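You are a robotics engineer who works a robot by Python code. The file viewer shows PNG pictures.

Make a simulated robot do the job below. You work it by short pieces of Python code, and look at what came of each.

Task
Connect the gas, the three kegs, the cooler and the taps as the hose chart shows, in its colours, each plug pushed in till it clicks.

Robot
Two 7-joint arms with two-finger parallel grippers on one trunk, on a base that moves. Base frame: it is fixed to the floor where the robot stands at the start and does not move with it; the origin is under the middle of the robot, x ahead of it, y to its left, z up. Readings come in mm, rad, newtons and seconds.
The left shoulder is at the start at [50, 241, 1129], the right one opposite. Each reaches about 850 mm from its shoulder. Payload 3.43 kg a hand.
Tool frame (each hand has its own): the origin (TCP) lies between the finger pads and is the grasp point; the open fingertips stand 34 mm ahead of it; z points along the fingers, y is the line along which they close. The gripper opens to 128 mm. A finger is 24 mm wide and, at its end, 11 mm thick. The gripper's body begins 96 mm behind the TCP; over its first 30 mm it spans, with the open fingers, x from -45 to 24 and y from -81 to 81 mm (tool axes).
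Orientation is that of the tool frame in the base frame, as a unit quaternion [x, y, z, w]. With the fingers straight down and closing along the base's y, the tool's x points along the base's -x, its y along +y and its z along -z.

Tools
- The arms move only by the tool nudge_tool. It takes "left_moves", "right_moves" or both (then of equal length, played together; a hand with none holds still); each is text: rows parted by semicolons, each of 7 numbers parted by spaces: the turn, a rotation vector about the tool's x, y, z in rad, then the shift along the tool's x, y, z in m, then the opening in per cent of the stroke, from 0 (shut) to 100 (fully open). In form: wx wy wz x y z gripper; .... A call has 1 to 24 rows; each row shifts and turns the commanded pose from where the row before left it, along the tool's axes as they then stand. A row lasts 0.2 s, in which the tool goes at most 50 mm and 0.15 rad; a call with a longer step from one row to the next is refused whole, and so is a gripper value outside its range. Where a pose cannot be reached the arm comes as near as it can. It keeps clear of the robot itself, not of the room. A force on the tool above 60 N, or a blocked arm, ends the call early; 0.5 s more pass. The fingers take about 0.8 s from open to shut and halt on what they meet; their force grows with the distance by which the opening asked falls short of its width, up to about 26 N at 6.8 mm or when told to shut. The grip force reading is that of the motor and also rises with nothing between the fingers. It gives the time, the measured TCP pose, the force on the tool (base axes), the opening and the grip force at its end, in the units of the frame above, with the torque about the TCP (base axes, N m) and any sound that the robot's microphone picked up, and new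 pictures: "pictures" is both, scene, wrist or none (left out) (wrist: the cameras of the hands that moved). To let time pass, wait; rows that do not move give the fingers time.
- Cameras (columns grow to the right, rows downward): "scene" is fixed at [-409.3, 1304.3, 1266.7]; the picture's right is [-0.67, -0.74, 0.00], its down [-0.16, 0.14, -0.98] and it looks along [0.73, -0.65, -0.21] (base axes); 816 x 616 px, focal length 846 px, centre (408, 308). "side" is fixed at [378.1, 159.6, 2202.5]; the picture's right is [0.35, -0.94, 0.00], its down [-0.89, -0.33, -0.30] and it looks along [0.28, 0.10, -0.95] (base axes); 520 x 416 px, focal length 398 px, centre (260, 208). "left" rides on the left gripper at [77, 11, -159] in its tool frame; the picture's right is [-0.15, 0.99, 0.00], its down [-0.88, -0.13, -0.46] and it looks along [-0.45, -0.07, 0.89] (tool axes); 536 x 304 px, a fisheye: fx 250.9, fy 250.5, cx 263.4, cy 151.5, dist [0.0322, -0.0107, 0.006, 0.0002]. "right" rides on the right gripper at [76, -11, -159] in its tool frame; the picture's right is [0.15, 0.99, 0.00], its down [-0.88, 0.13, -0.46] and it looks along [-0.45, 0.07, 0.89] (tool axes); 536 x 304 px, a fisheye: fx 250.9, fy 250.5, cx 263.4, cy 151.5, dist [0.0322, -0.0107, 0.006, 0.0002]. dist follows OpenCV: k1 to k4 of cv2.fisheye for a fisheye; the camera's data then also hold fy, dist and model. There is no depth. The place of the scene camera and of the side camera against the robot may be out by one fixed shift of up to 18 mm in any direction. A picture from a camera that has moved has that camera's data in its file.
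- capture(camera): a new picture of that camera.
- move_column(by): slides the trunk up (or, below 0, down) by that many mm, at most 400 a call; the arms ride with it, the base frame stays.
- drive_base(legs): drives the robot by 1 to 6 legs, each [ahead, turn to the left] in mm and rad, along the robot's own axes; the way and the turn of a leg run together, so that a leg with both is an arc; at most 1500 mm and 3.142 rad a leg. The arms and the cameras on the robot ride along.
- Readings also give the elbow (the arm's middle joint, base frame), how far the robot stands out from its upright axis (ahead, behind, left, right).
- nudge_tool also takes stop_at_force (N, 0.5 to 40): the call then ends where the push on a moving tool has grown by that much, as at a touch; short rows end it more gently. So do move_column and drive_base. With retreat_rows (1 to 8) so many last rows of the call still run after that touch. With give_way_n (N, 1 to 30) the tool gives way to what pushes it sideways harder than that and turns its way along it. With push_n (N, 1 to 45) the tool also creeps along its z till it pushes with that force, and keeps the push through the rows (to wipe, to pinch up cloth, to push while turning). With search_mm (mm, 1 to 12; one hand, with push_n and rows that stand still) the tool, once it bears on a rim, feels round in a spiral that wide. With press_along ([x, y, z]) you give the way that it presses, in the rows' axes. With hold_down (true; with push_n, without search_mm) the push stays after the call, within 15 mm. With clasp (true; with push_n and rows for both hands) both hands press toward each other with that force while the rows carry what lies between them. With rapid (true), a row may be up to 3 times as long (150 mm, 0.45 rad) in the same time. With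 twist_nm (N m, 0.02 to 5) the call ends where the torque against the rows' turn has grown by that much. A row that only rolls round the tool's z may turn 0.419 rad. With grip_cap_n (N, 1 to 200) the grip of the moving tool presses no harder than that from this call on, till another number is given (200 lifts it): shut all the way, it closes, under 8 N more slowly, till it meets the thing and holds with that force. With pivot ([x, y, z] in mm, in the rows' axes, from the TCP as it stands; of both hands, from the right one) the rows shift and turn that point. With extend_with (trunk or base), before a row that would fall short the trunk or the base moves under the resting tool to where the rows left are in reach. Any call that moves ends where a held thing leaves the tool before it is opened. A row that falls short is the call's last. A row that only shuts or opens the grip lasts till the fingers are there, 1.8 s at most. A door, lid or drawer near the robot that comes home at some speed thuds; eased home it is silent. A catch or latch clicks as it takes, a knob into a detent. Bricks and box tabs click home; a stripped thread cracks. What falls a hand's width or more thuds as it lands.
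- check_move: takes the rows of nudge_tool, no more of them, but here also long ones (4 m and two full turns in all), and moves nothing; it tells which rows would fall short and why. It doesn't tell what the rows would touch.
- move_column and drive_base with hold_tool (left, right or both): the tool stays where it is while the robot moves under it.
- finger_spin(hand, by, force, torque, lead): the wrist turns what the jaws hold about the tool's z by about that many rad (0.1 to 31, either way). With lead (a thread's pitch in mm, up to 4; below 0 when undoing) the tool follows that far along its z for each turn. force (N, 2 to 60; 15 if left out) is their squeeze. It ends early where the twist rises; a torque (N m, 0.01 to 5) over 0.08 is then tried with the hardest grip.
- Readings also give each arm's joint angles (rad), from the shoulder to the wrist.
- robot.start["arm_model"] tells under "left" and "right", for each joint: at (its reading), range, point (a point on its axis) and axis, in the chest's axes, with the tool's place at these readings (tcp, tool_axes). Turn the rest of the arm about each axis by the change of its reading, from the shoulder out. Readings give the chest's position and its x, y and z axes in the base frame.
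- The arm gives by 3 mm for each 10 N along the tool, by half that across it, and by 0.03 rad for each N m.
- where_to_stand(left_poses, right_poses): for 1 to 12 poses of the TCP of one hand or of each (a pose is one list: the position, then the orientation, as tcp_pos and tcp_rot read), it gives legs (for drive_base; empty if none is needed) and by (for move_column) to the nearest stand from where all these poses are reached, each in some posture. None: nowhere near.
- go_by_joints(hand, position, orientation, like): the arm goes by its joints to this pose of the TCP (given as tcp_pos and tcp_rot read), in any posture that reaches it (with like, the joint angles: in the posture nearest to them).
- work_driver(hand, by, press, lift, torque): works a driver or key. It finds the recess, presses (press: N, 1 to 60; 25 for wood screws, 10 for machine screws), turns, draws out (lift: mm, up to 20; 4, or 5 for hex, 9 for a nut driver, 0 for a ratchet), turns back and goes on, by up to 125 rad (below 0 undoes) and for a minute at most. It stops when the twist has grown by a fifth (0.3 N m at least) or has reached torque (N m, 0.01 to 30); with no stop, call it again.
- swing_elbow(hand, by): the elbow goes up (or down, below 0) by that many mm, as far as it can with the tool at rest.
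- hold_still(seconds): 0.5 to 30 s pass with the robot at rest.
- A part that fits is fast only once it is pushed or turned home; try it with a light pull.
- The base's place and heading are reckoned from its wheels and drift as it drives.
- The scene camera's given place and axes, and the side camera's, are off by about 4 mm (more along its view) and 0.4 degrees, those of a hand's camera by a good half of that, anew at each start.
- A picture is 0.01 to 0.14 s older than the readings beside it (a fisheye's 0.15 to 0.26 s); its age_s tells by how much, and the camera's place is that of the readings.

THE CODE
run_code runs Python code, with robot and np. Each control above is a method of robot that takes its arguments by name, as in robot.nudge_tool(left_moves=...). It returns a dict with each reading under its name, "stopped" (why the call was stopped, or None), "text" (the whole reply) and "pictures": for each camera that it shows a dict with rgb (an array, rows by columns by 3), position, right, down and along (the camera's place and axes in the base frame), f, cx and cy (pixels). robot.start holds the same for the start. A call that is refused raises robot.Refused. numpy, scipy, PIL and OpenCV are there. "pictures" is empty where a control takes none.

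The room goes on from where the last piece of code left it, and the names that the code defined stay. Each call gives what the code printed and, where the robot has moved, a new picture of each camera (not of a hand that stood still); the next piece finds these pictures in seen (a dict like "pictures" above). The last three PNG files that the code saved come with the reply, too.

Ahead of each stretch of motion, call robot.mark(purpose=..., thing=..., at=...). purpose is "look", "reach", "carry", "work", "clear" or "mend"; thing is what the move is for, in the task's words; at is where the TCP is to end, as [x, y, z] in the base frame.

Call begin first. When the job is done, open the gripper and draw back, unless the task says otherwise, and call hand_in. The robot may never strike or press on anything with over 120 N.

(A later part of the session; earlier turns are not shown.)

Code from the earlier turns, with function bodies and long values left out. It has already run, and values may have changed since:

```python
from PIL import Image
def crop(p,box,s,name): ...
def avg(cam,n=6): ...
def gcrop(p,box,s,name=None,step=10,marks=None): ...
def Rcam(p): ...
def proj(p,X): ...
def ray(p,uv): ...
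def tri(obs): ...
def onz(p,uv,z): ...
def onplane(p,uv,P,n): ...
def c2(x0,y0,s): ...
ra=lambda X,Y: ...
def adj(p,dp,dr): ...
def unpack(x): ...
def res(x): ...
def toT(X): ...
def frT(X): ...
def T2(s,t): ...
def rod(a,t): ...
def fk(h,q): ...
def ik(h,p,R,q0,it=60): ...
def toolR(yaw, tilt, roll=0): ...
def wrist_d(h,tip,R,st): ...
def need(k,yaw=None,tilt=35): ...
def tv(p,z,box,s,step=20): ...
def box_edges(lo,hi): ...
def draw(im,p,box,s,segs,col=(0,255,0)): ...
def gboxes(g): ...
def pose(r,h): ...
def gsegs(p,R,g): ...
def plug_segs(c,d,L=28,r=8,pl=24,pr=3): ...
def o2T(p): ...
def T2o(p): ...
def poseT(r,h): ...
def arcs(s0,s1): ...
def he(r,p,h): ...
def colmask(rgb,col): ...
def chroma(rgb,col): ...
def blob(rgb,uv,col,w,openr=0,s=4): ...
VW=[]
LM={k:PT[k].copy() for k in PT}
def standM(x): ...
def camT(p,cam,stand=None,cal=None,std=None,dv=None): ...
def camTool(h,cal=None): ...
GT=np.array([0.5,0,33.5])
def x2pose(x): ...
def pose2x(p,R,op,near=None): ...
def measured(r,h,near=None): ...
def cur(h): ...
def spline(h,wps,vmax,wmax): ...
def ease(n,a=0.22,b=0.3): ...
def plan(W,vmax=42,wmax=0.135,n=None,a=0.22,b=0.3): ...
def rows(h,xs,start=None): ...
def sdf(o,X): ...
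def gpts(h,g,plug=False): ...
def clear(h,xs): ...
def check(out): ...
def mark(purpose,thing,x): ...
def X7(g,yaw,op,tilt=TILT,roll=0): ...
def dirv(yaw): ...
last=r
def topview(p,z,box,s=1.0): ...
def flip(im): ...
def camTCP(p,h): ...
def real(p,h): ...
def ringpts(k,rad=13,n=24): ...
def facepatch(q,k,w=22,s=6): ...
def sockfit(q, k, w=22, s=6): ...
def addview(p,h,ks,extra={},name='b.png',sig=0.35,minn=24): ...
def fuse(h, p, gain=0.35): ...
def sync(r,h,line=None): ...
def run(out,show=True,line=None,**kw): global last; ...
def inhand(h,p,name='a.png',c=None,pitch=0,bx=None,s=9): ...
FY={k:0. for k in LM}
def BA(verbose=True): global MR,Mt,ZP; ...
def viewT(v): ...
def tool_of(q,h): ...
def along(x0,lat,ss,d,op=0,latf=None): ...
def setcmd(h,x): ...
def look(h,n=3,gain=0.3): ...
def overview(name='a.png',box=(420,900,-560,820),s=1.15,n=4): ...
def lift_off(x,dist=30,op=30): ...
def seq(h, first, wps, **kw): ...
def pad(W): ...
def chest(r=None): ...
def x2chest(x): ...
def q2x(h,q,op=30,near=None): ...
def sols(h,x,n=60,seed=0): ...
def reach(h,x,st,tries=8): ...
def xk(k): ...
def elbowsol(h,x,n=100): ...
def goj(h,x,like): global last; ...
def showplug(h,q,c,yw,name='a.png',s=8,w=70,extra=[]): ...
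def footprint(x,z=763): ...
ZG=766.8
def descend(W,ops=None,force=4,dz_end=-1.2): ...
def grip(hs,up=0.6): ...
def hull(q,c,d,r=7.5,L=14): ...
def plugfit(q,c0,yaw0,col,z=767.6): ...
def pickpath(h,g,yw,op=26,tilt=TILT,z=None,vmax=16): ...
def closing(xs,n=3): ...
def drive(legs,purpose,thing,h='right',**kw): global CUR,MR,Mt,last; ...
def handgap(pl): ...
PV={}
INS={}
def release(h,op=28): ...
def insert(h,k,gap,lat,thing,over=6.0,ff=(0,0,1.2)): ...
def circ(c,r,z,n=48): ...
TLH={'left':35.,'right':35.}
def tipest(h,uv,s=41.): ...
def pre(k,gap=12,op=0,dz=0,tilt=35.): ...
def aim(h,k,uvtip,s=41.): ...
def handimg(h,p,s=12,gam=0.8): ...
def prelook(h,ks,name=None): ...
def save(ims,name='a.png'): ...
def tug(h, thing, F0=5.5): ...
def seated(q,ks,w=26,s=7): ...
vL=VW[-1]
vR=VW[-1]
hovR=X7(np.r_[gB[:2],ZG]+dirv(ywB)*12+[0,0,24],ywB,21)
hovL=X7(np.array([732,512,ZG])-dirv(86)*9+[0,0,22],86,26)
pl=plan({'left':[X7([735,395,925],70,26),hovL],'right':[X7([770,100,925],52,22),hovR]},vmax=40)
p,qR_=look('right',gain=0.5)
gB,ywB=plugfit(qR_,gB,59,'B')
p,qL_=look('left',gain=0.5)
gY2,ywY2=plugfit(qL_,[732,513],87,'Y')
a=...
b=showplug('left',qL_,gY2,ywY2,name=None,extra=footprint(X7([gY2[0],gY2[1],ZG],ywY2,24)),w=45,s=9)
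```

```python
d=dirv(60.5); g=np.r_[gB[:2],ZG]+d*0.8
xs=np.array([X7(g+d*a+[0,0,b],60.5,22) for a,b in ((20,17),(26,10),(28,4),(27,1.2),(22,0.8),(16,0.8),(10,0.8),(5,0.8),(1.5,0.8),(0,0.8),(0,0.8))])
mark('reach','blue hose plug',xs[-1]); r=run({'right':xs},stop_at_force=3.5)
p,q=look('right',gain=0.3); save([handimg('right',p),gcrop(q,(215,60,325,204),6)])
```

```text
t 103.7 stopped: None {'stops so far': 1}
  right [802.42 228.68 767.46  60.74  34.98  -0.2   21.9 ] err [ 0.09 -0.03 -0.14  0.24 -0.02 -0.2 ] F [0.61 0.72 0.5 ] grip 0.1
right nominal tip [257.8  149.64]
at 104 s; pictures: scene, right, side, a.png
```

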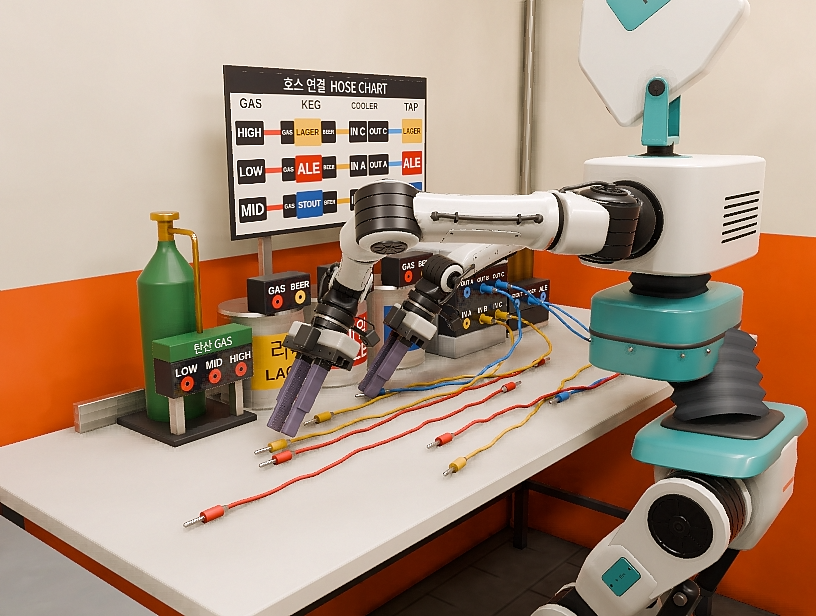

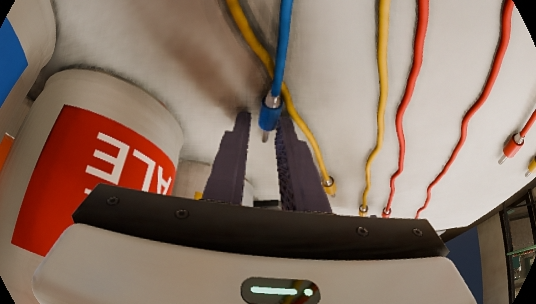

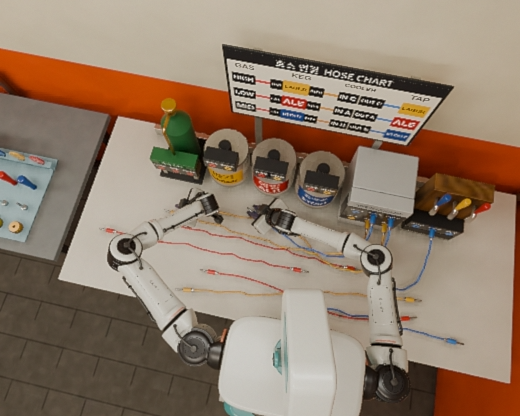

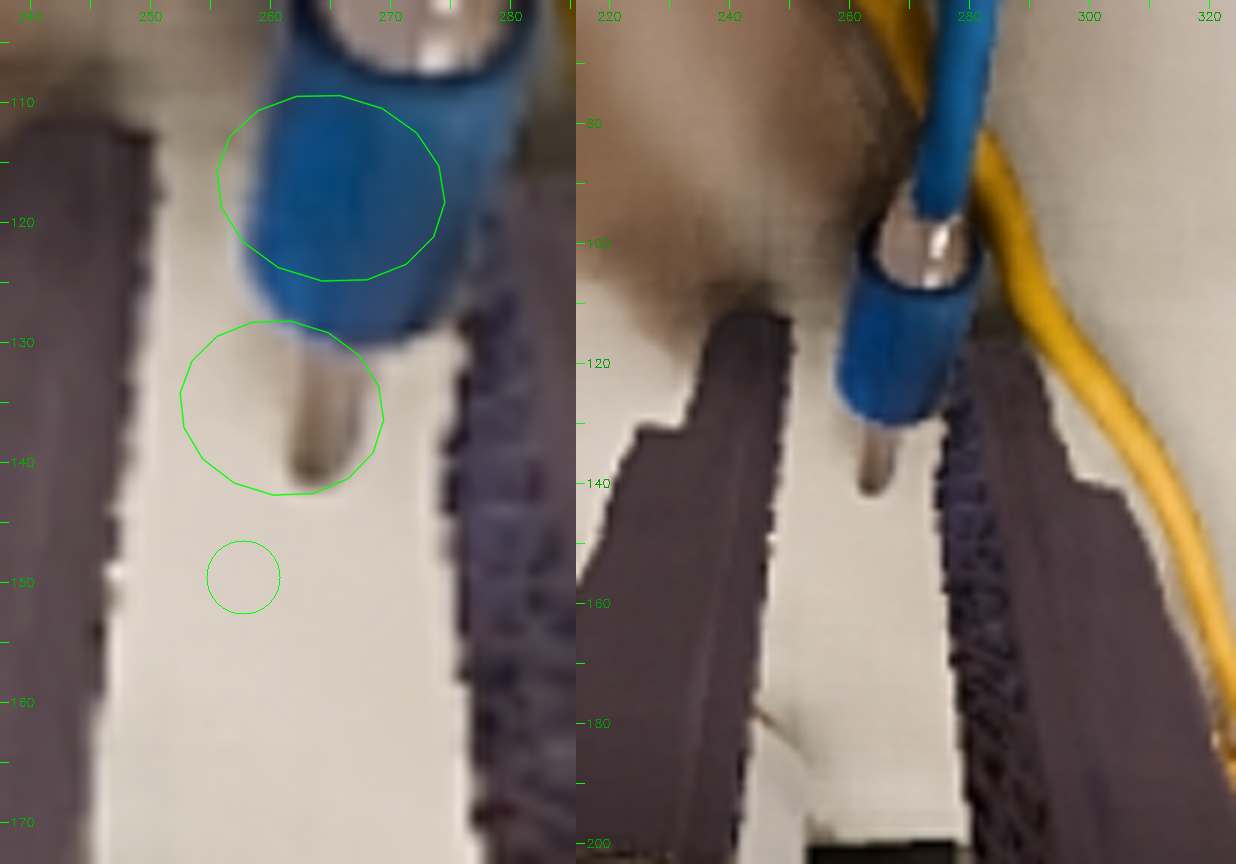

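```python
g2,yw2=plugfit(q,g-d*21,60,'B'); x=cur('right'); print((g2-x[:3])@d,(g2-x[:3])@dirv(150.5))
a=x.copy(); a[2]=ZG-0.3; a[6]=0
mv=np.array([26.,4,0]); xs=[a,a]
for f,up in ((0.05,4),(0.3,7),(0.65,7),(0.92,4),(1,0.8),(1,0.5)):
    b=a.copy(); b[:3]+=mv*f+[0,0,up]; xs.append(b)
o=xs[-1].copy(); o[6]=24; xs+=[o,o]
print(clear('right',np.array(xs)))
mark('mend','blue hose plug',o); r=run({'right':np.array(xs)})
p,q=look('right',gain=0.3); g3,yw3=plugfit(q,g2+mv,60,'B')
_=showplug('right',q,g3,yw3,extra=footprint(X7([g3[0],g3[1],ZG],yw3,24)),w=55,s=8); x=cur('right'); print((g3-x[:3])@d,(g3-x[:3])@dirv(150.5))
```

```text
plug [789.11 210.97  59.42] score 40.1
-21.986723081041145 2.792210485718419
{'finger': (30.3, 'kegA', 9), 'body': (15.2, 'kegA', 6), 'cam': (87.1, 'headS', 6)}
t 106.1 stopped: None {'left_mean force': [-0.18, -0.24, 0.12], 'right_mean force': [-0.01, 0.1, -0.02], 'stops so far': 1}
  right [828.26 234.26 766.46  60.59  34.97  -0.15  23.7 ] err [-0.11  1.52 -0.54  0.02 -0.03 -0.09] F [ 0.78 -0.92 -0.7 ] grip 0.1
plug [815.95 214.74  56.4 ] score 32.4
box (np.int64(213), np.int64(56), np.int64(323), np.int64(166)) scale 8
-22.08503127304963 1.9130754993354644
at 106 s; pictures: scene, right, side, a.png
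```

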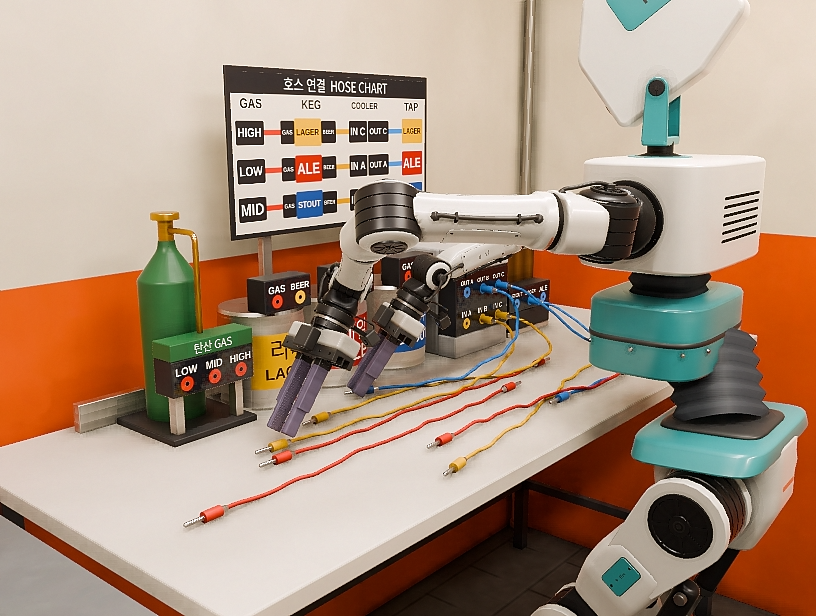

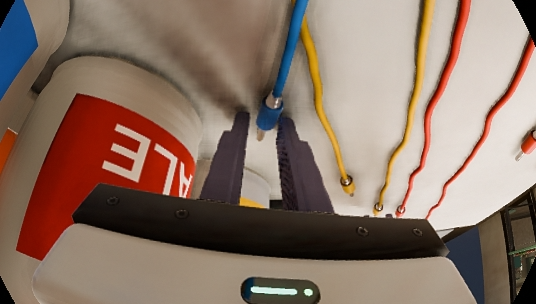

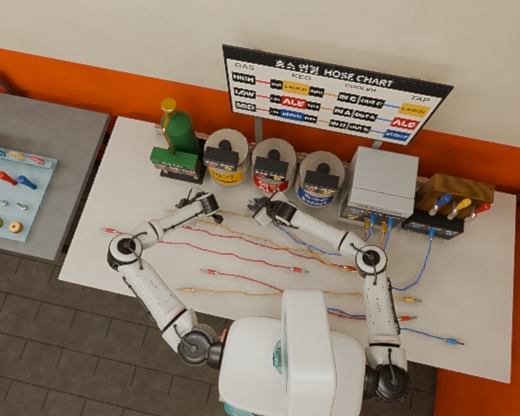

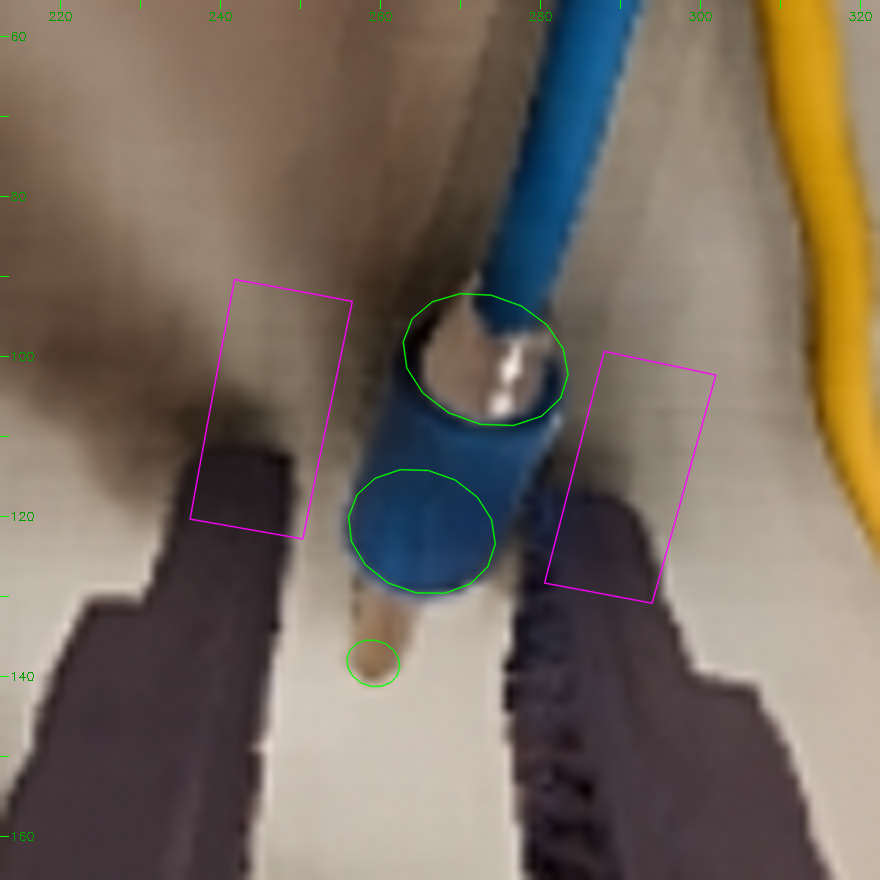

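```python
p,qL_=look('left'); gY2,ywY2=plugfit(qL_,gY2,86,'Y'); gl=gY2+dirv(ywY2)*3
Lp=closing(pickpath('left',gl,ywY2,25))
gr=np.r_[g3[:2],ZG]+dirv(57)*0.3
Rp=np.array([X7(gr+dirv(57)*a+[0,0,b],y_,26) for a,b,y_ in ((18,1.2,59),(11,1.5,58),(4,1,57),(0,-0.7,57))]); Rp=closing(Rp)
n=max(len(Lp),len(Rp)); f=lambda xs,h:np.vstack([[cur(h)]*(n-len(xs)),xs]) if len(xs)<n else xs
pl={'left':f(Lp,'left'),'right':f(Rp,'right')}; check(pl)
mark('reach','blue and yellow hose plugs',Rp[-1]); r=run(pl)
pL,_=look('left'); pR,_=look('right'); save([handimg('left',pL),handimg('right',pR)])
```

```text
plug [729.29 510.06  86.08] score 17.0
left 8 rows {'finger': (102.4, 'gaspanel', 1), 'body': (69.1, 'gaspanel', 0), 'cam': (138.6, 'kegL', 0)}
right 8 rows {'finger': (31.7, 'kegA', 0), 'body': (20.4, 'kegA', 0), 'cam': (93.2, 'headS', 0)}
every row is in reach
t 108.3 stopped: None {'left_mean force': [0.5, 0.08, 1.03], 'right_mean force': [0.77, -0.56, 2.65], 'stops so far': 1}
  left [730.51 512.26 768.47  86.16  35.    -0.01  14.2 ] err [ 1.01 -0.79  1.87  0.08 -0.   -0.01] F [ 0.35  0.35 -0.2 ] grip 26.0
  right [816.17 215.7  767.71  56.95  35.13   0.16  14.7 ] err [ 0.06  0.71  1.11 -0.05  0.13  0.16] F [ 0.3  -0.75  3.1 ] grip 25.9
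left nominal tip [267.98 151.39]
right nominal tip [257.8  149.64]
at 108 s; pictures: scene, right, left, side, a.png
```

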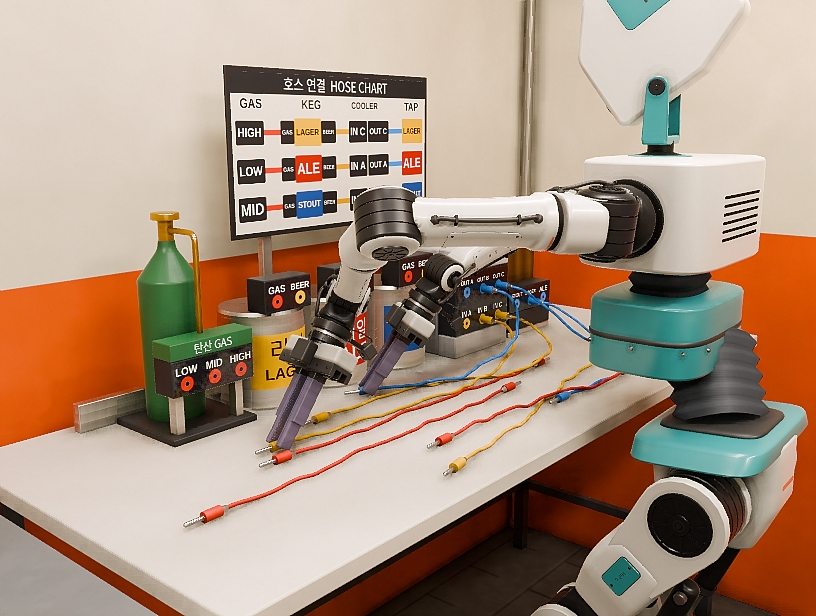

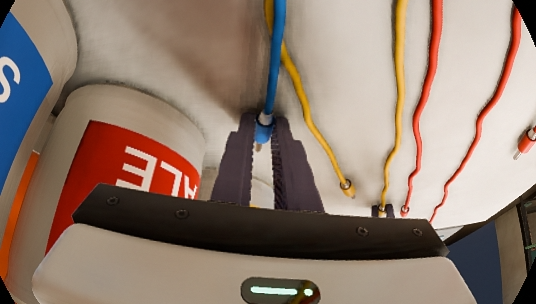

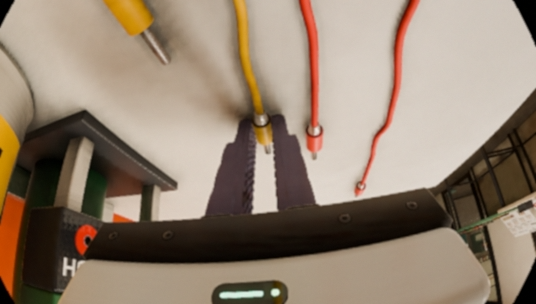

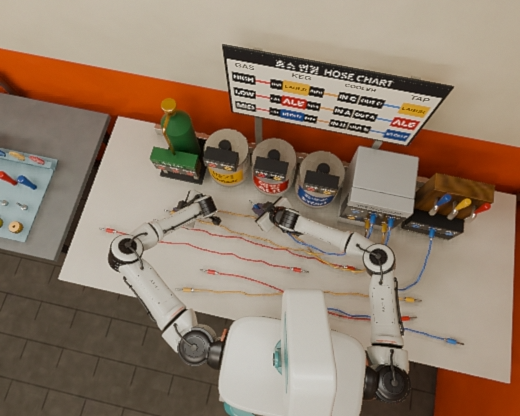

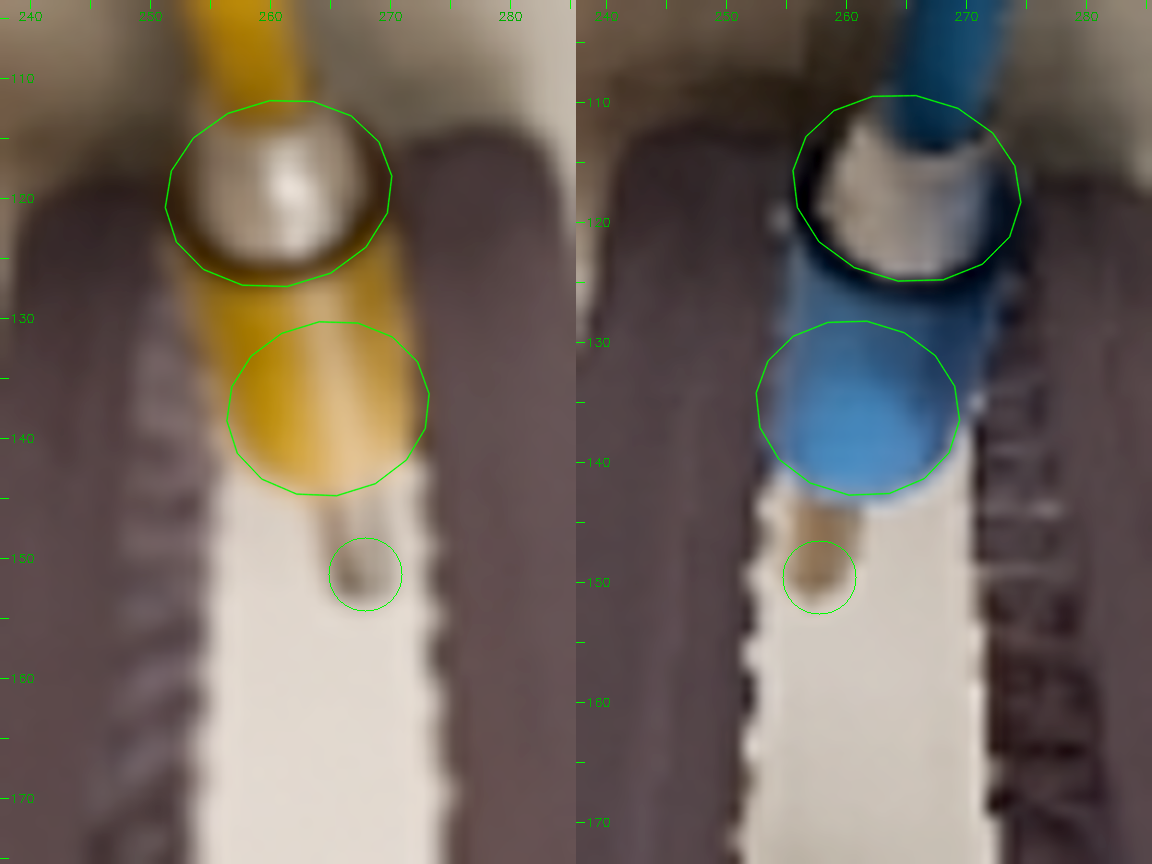

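```python
TLH['right']=38.; TLH['left']=35.
xl=cur('left')
pl=plan({'left':[X7(xl[:3]+[0,0,8],86,0),X7([730,460,890],72,0),X7([725,290,1030],38,0),X7([745,90,1035],8,0),X7([780,-5,972],1,0),pre('SB',14)],
         'right':[X7([803,195,815],52,0),X7([755,40,955],28,0,36),X7([735,-170,1000],6,0,37),X7([745,-325,940],0,0,38),X7([776,-352,850],-1.3,0,38),pre('TS',14,tilt=38)]},vmax=42); check(pl); print(handgap(pl))
```

```text
left 25 rows {'finger': (44.8, 'headS', 24), 'body': (70.9, 'gaspanel', 0), 'cam': (140.9, 'kegL', 0)}
right 25 rows {'finger': (42.2, 'tapbox', 24), 'body': (35.0, 'headA', 0), 'cam': (109.4, 'headS', 0)}
every row is in reach
92.9
at 108 s; pictures: scene, side
```

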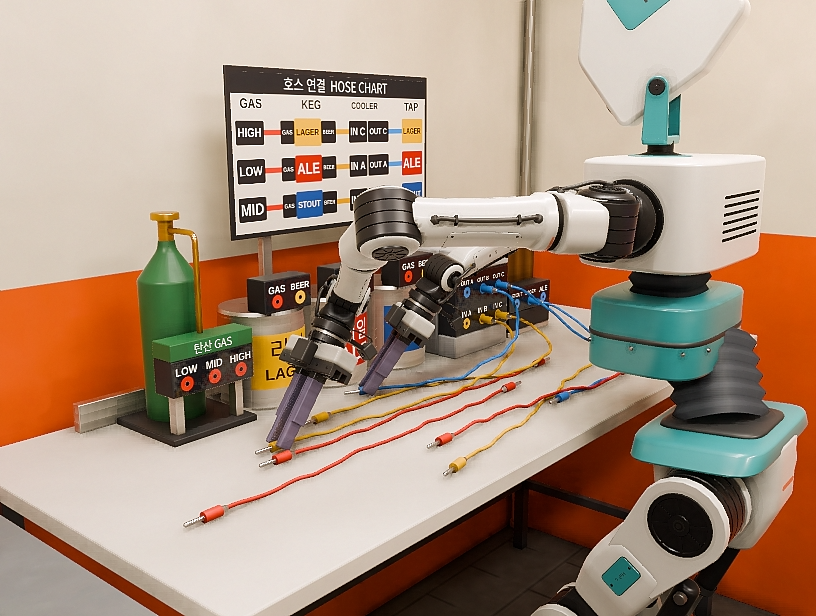

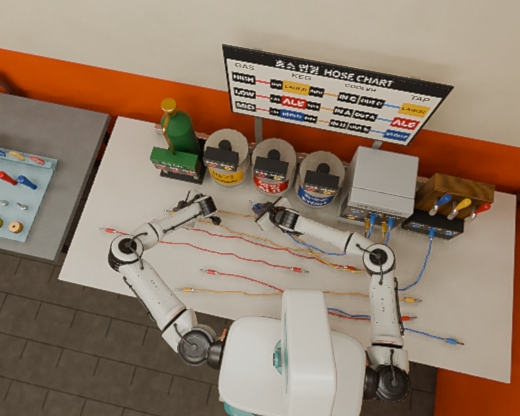

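```python
pl=plan({'left':[X7(xl[:3]+[0,0,8],86,0),X7([730,460,890],72,0),X7([725,290,1030],38,0),X7([745,90,1035],8,0),X7([780,-5,972],1,0),pre('SB',14)],
         'right':[X7([803,195,815],52,0),X7([755,40,950],28,0,36),X7([735,-170,990],6,0,37),X7([748,-325,935],0,0,38),X7([776,-352,850],-1.3,0,38),pre('TS',14,tilt=38)]},vmax=42.6,a=0.18,b=0.28); print(len(pl['left']))
mark('carry','blue plug to the STOUT tap, yellow plug to the STOUT keg',pl['right'][-1]); r=run(pl); print(r['left_joint angles'],r['right_joint angles'])
save([prelook('left',['SB','SG','AB','AG','OA','IA'],'b.png'),prelook('right',['TS','TA','IA'],'c.png')]); BA()
```

```text
24
t 113.6 stopped: None {'stops so far': 1}
  left [803.87 -15.85 955.68   0.07  35.03   0.13  14.2 ] err [-0.09 -1.28 -3.21 -0.53  0.03  0.13] F [-0.14 -0.28  0.3 ] grip 26.0
  right [ 795.2  -350.88  836.51   -1.13   37.76    0.35   14.7 ] err [ 1.91  0.78 -2.48  0.17 -0.24  0.35] F [-0.25 -1.08  0.6 ] grip 26.0
[1.932, 0.103, -1.785, 1.709, 1.286, -1.361, 1.635] [1.85, 1.426, -2.147, 2.136, -2.283, 0.874, -2.089]
  SB (array([-1.6 ,  0.92]), np.float64(12.1), 39)
  SG (array([-1.11,  0.8 ]), np.float64(12.61), 67)
  AB (array([-0.57,  0.34]), np.float64(13.05), 59)
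  AG (array([-1.  ,  0.44]), np.float64(12.87), 53)
  OA (array([-1.28,  0.76]), np.float64(12.58), 61)
  IA (array([-1.69,  0.37]), np.float64(12.26), 49)
left nominal tip [267.98 151.39]
  TS (array([-1.36, -0.99]), np.float64(12.1), 33)
  TA (array([-2.19, -0.86]), np.float64(12.15), 72)
  IA (array([-0.68, -0.86]), np.float64(12.23), 62)
right nominal tip [258.   147.69]
cost 67.8 n 697 ZP 768.5 dv [ 0.38  0.44  0.28  0.31 -0.37  0.56]
left [ 1.2  -0.79 -1.33 -2.4  -0.17 -3.49]
right [-0.5   0.45 -0.54 -2.02  2.96  0.83]
{0: array([0., 0., 0.]), 1: array([-2.65, -1.38, -0.07]), 2: array([ 0., -0.,  0.]), 3: array([-3.91, -2.57, -3.49]), 4: array([-3.73, -2.42, -3.34])}
at 114 s; pictures: scene, right, left, side, b.png, c.png, a.png
```

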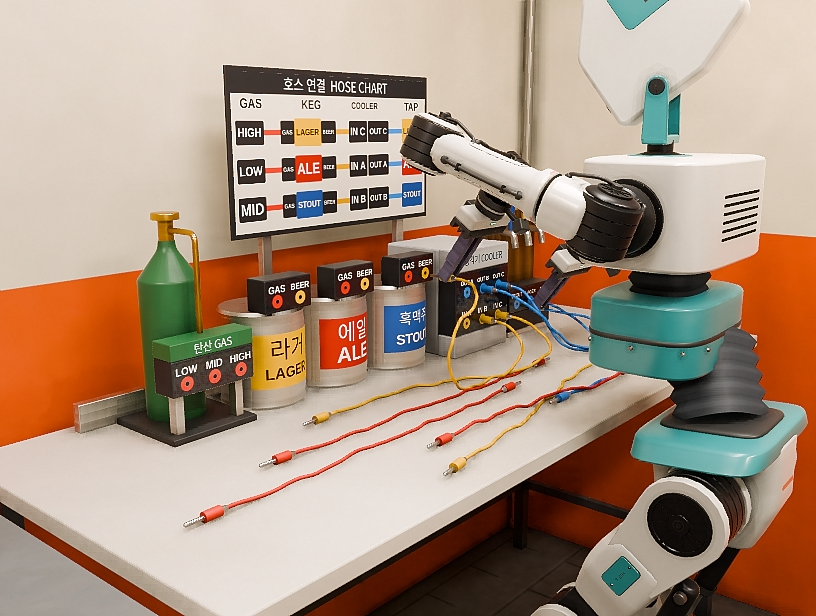

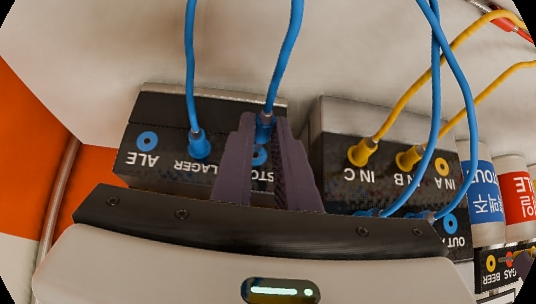

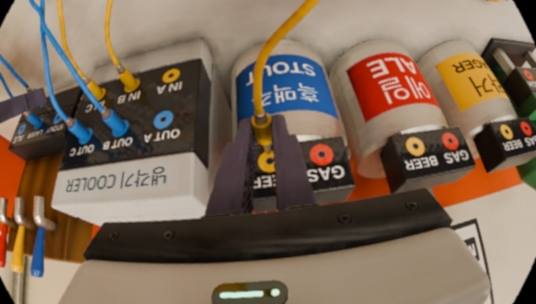

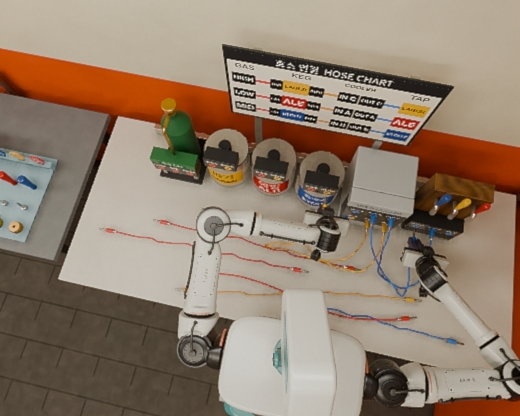

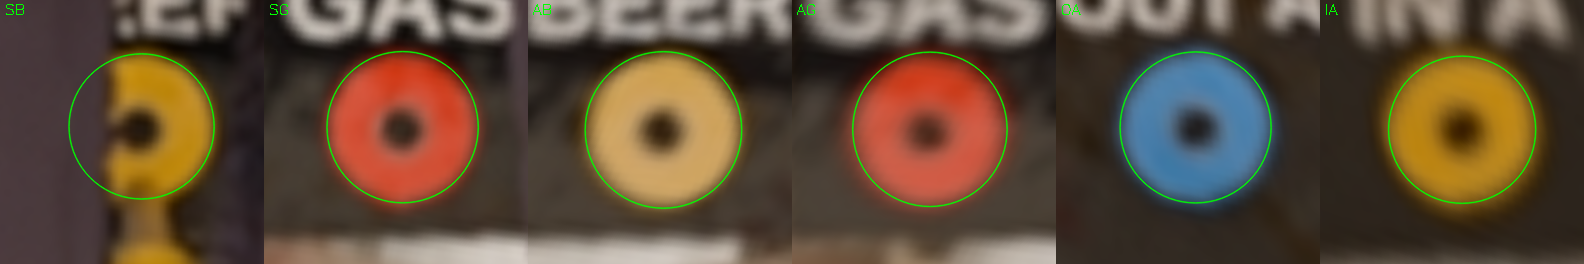

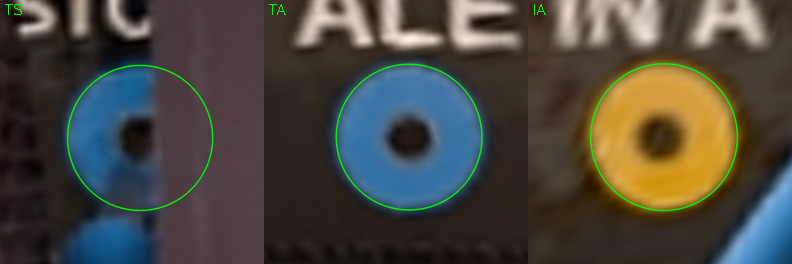

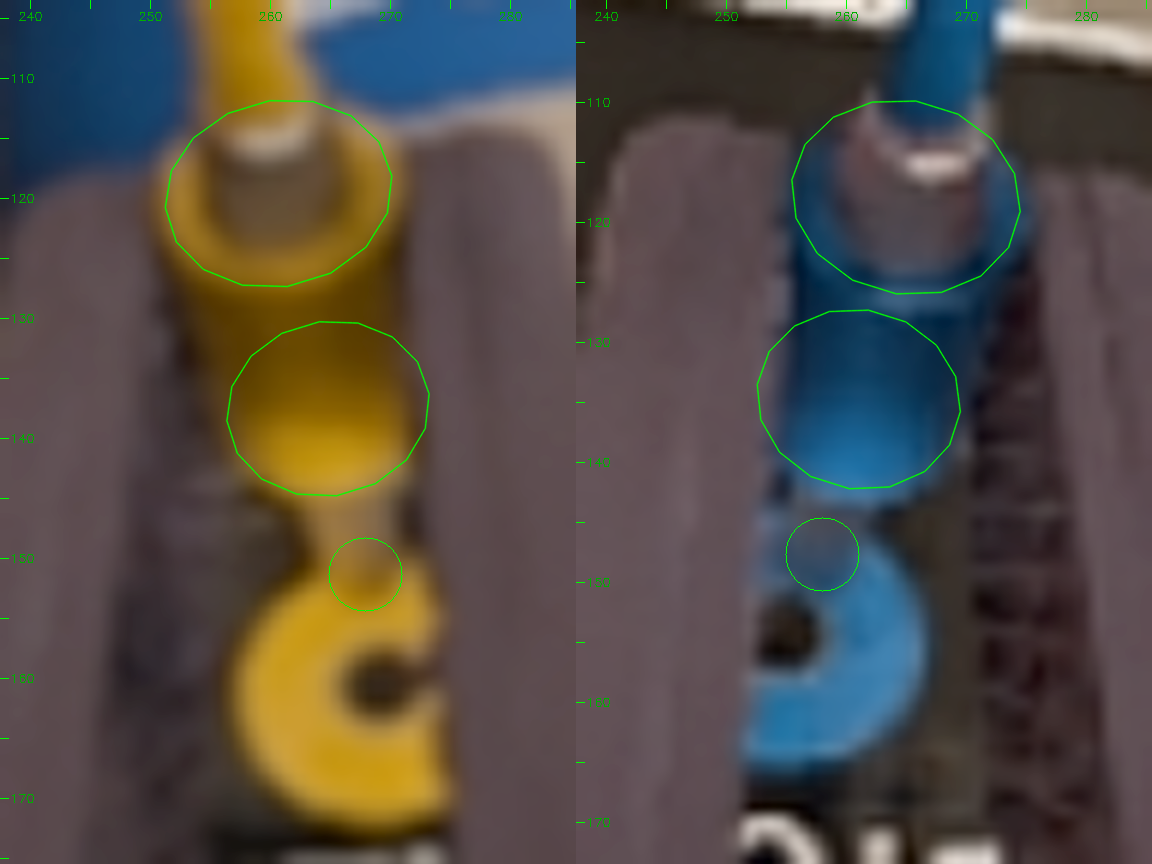

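```python
def aim(h,k,uvtip,s=41.,hole=None):
    v=PV[h]; q=viewT(v); tp,tR=tool_of(q,h); tt=tipest(h,uvtip,s); tipT=tp+tR@tt
    d=dirv(FY[k]); S_=LM[k] if hole is None else (LM[k]+onplane(q,hole,LM[k],d))/2
    e=S_-tipT; gap=e@d-3; lat=e-d*(e@d)
    print(h,k,'tip (ahead,left,up)',toolR(0,TLH[h])@(tt-GT),'gap %.1f'%gap,'fix',lat,'socket px',proj(q,LM[k])[0],hole)
    return gap,lat
gR,lR=aim('right','TS',(257.7,149.0),42.,(254.9,154.5)); gL,lL=aim('left','SB',(267.6,151.2),41.5,(269.1,160.6))
r=insert('right','TS',gR,lR,'blue hose plug into the STOUT tap')
if r.get('heard'):
    r=tug('right','blue hose plug in the STOUT tap')
    r=insert('left','SB',gL,lL,'yellow hose plug into the STOUT keg BEER socket',ff=(0,0.5,1.2))
    if r.get('heard'): r=tug('left','yellow hose plug in the STOUT keg BEER socket')
pL,_=look('left',gain=0); pR,_=look('right',gain=0); save([handimg('left',pL),handimg('right',pR)])
```

```text
right TS tip (ahead,left,up) [42.   -0.11  0.99] gap 11.3 fix [-0.04 -1.62 -0.23] socket px [254.63 154.41] (254.9, 154.5)
left SB tip (ahead,left,up) [41.5  -0.36 -0.56] gap 13.2 fix [ 0.01 -0.48  2.75] socket px [269.13 160.97] (269.1, 160.6)
t 115.5 stopped: stopped in row 6 (right hand): the force on the tool changed by as much as was asked; the commanded pose now lies on the row's line, as far along as the tool got {'stops so far': 1}
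  right [ 808.04 -351.87  837.35   -0.82   37.3     0.52   14.7 ] err [-6.37  1.14 -0.84  0.4  -0.62  0.42] F [-2.62  0.06  0.9 ] grip 26.4
left nominal tip [267.97 151.42]
right nominal tip [258.01 147.67]
at 115 s; pictures: scene, right, side, a.png
```

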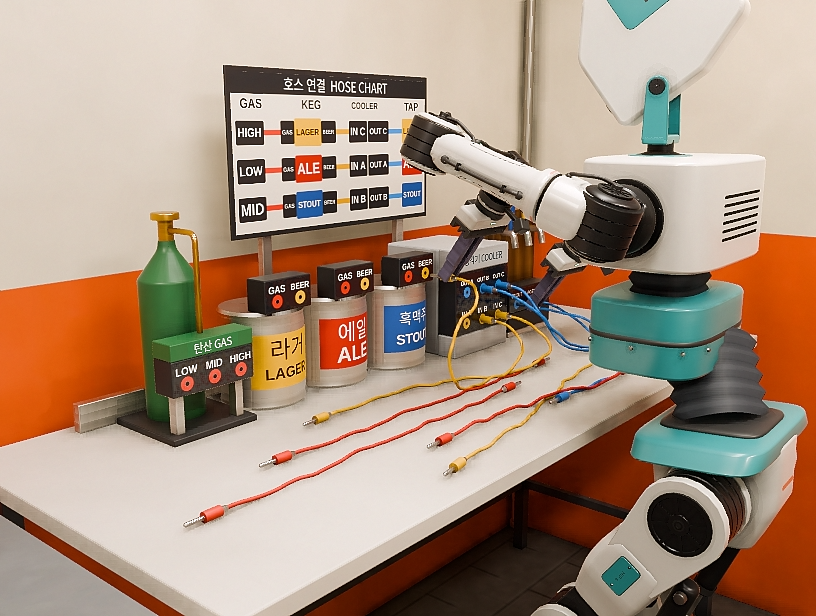

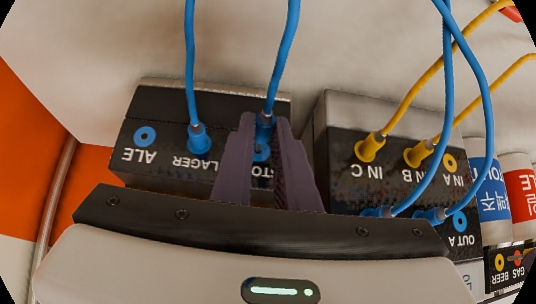

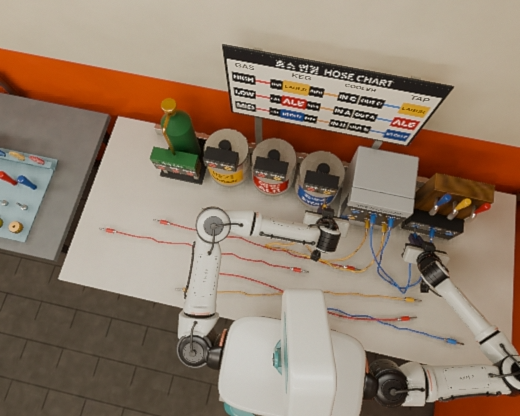

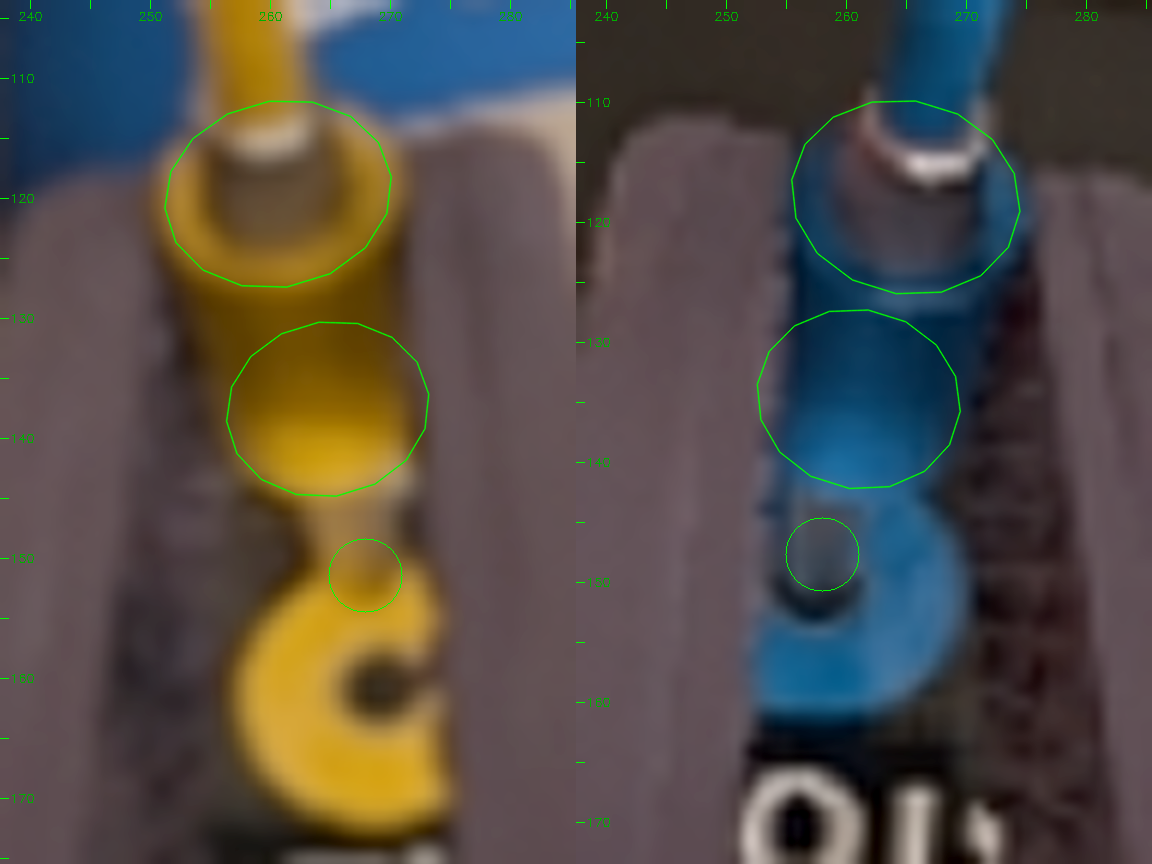

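```python
sync(last,'right'); x0=cur('right'); d=dirv(FY['TS']); print(x0)
lat=np.array([0,-0.3,1.3]); INS['right']=(x0,lat,-1.0,d)
xs=along(x0,lat,[-1.2,-1.2,1.5,4.5,8],d,latf=[0.3,1]); mark('work','blue hose plug into the STOUT tap',along(x0,lat,[29],d)[0])
r=run({'right':xs},stop_at_force=8)
def home(h,ff=(0,0,1.0),over=6.0):
    x0,lat,gap,d=INS[h]; xs=along(x0,lat,gap+np.array([14,19,24,28,31,33.5,30+over,30+over]),d); xs[:,:3]+=np.outer([0.4,0.7,0.8,0.9,1,1,1,1],ff)
    return run({h:xs},stop_at_force=22)
if not r['stopped']: r=home('right')
if r.get('heard'): r=tug('right','blue hose plug in the STOUT tap')
pR,_=look('right',gain=0); save([handimg('right',pR)])
```

```text
[ 807.96 -352.15  837.34   -0.92   37.38    0.46    0.  ]
t 117.0 stopped: None {'stops so far': 1}
  right [ 816.33 -353.22  837.77   -1.29   37.64    0.17   14.7 ] err [ 0.37 -0.6  -0.87 -0.37  0.26 -0.29] F [-1.88  0.97 -0.5 ] grip 26.2
t 118.7 stopped: None {'heard': 'snap', 'stops so far': 1}
  right [ 836.31 -350.8   838.72   -1.26   36.92    0.32   14.7 ] err [-6.64  2.44 -0.92 -0.34 -0.45 -0.14] F [-16.97   2.15   1.1 ] grip 26.0
t 119.8 stopped: None {'left_mean force': [0.34, -0.07, -0.08], 'right_mean force': [2.76, 2.29, -2.03], 'stops so far': 1}
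  right [ 835.1  -352.91  837.81   -1.15   37.75    0.24   14.7 ] err [ 1.59  0.11 -0.83 -0.23  0.38 -0.22] F [ 5.76  1.52 -2.1 ] grip 25.9
right nominal tip [258.01 147.67]
at 120 s; pictures: scene, right, side, a.png
```

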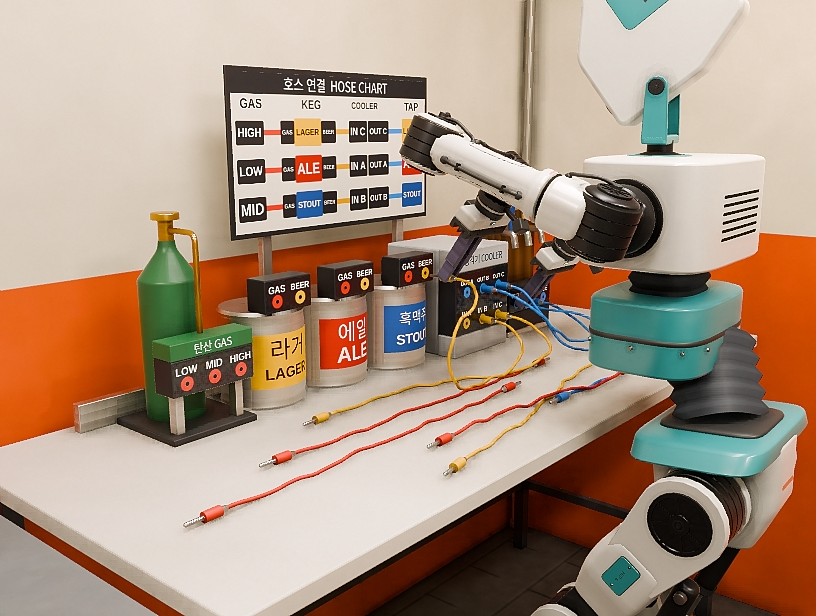

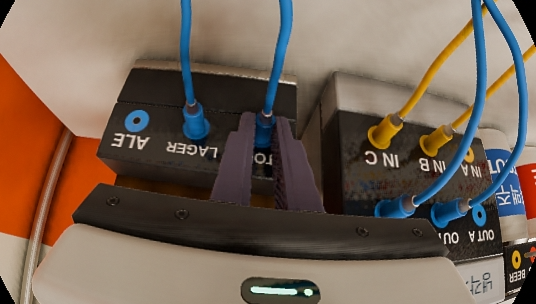

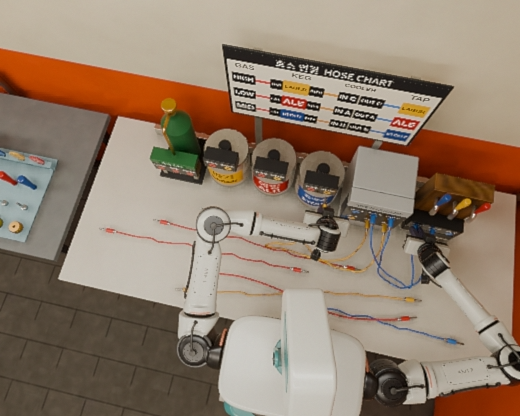

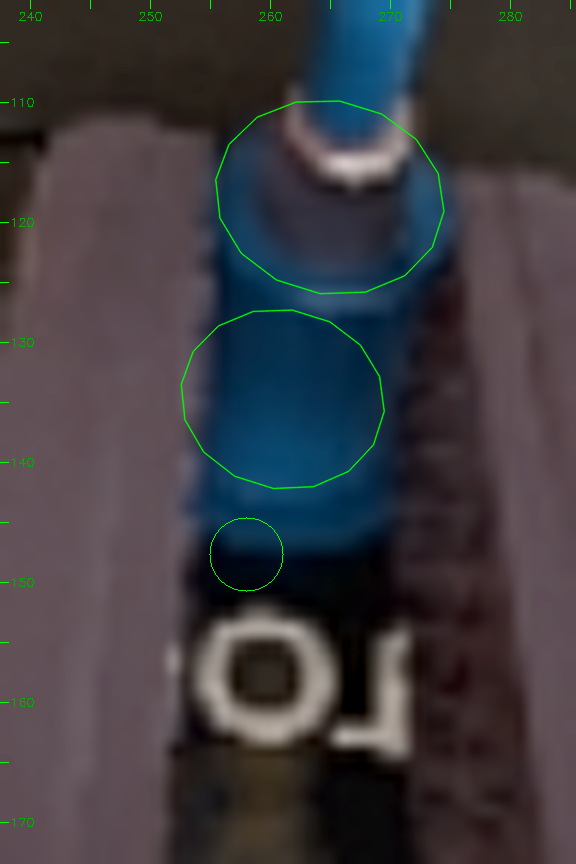

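```python
im=prelook('left',['SB','SG','AB','AG','OA','IA']); BA(False)
gL,lL=aim('left','SB',(267.6,151.2),41.5); lL[2]+=0.3
r=insert('left','SB',gL,lL,'yellow hose plug into the STOUT keg BEER socket',ff=(0,0.5,1.0))
if r.get('heard'): r=tug('left','yellow hose plug in the STOUT keg BEER socket')
pL,_=look('left',gain=0); save([im,handimg('left',pL)])
```

```text
SB (array([-0.89,  0.55]), np.float64(12.1), 38)
  SG (array([-0.63,  0.54]), np.float64(12.55), 70)
  AB (array([-0.42,  0.33]), np.float64(13.01), 61)
  AG (array([-0.35,  0.38]), np.float64(12.78), 52)
  OA (array([-0.37,  0.44]), np.float64(12.39), 58)
  IA (array([-0.41,  0.42]), np.float64(12.19), 49)
left nominal tip [267.97 151.42]
left SB tip (ahead,left,up) [41.5  -0.35 -0.57] gap 12.6 fix [ 0.01 -0.69  3.45] socket px [268.91 161.17] None
t 121.4 stopped: None {'stops so far': 1}
  left [826.22 -15.2  959.94   0.36  34.89   0.29  14.2 ] err [ 0.14 -0.61 -1.1  -0.09 -0.07  0.18] F [0.32 1.57 0.1 ] grip 25.6
t 123.1 stopped: None {'heard': 'snap', 'stops so far': 1}
  left [848.03 -15.73 958.01   0.11  34.2    0.3   14.2 ] err [-5.04 -1.92 -4.02 -0.33 -0.76  0.19] F [-11.19   1.55   0.4 ] grip 25.8
t 124.2 stopped: None {'left_mean force': [3.12, 0.08, -1.88], 'right_mean force': [2.9, 2.21, -0.49], 'stops so far': 1}
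  left [848.   -15.5  957.85   0.37  34.93   0.29  14.2 ] err [ 2.48 -1.1  -3.19 -0.08 -0.04  0.18] F [ 3.41 -0.17 -3.4 ] grip 26.0
left nominal tip [267.96 151.43]
at 124 s; pictures: scene, left, side, a.png
```

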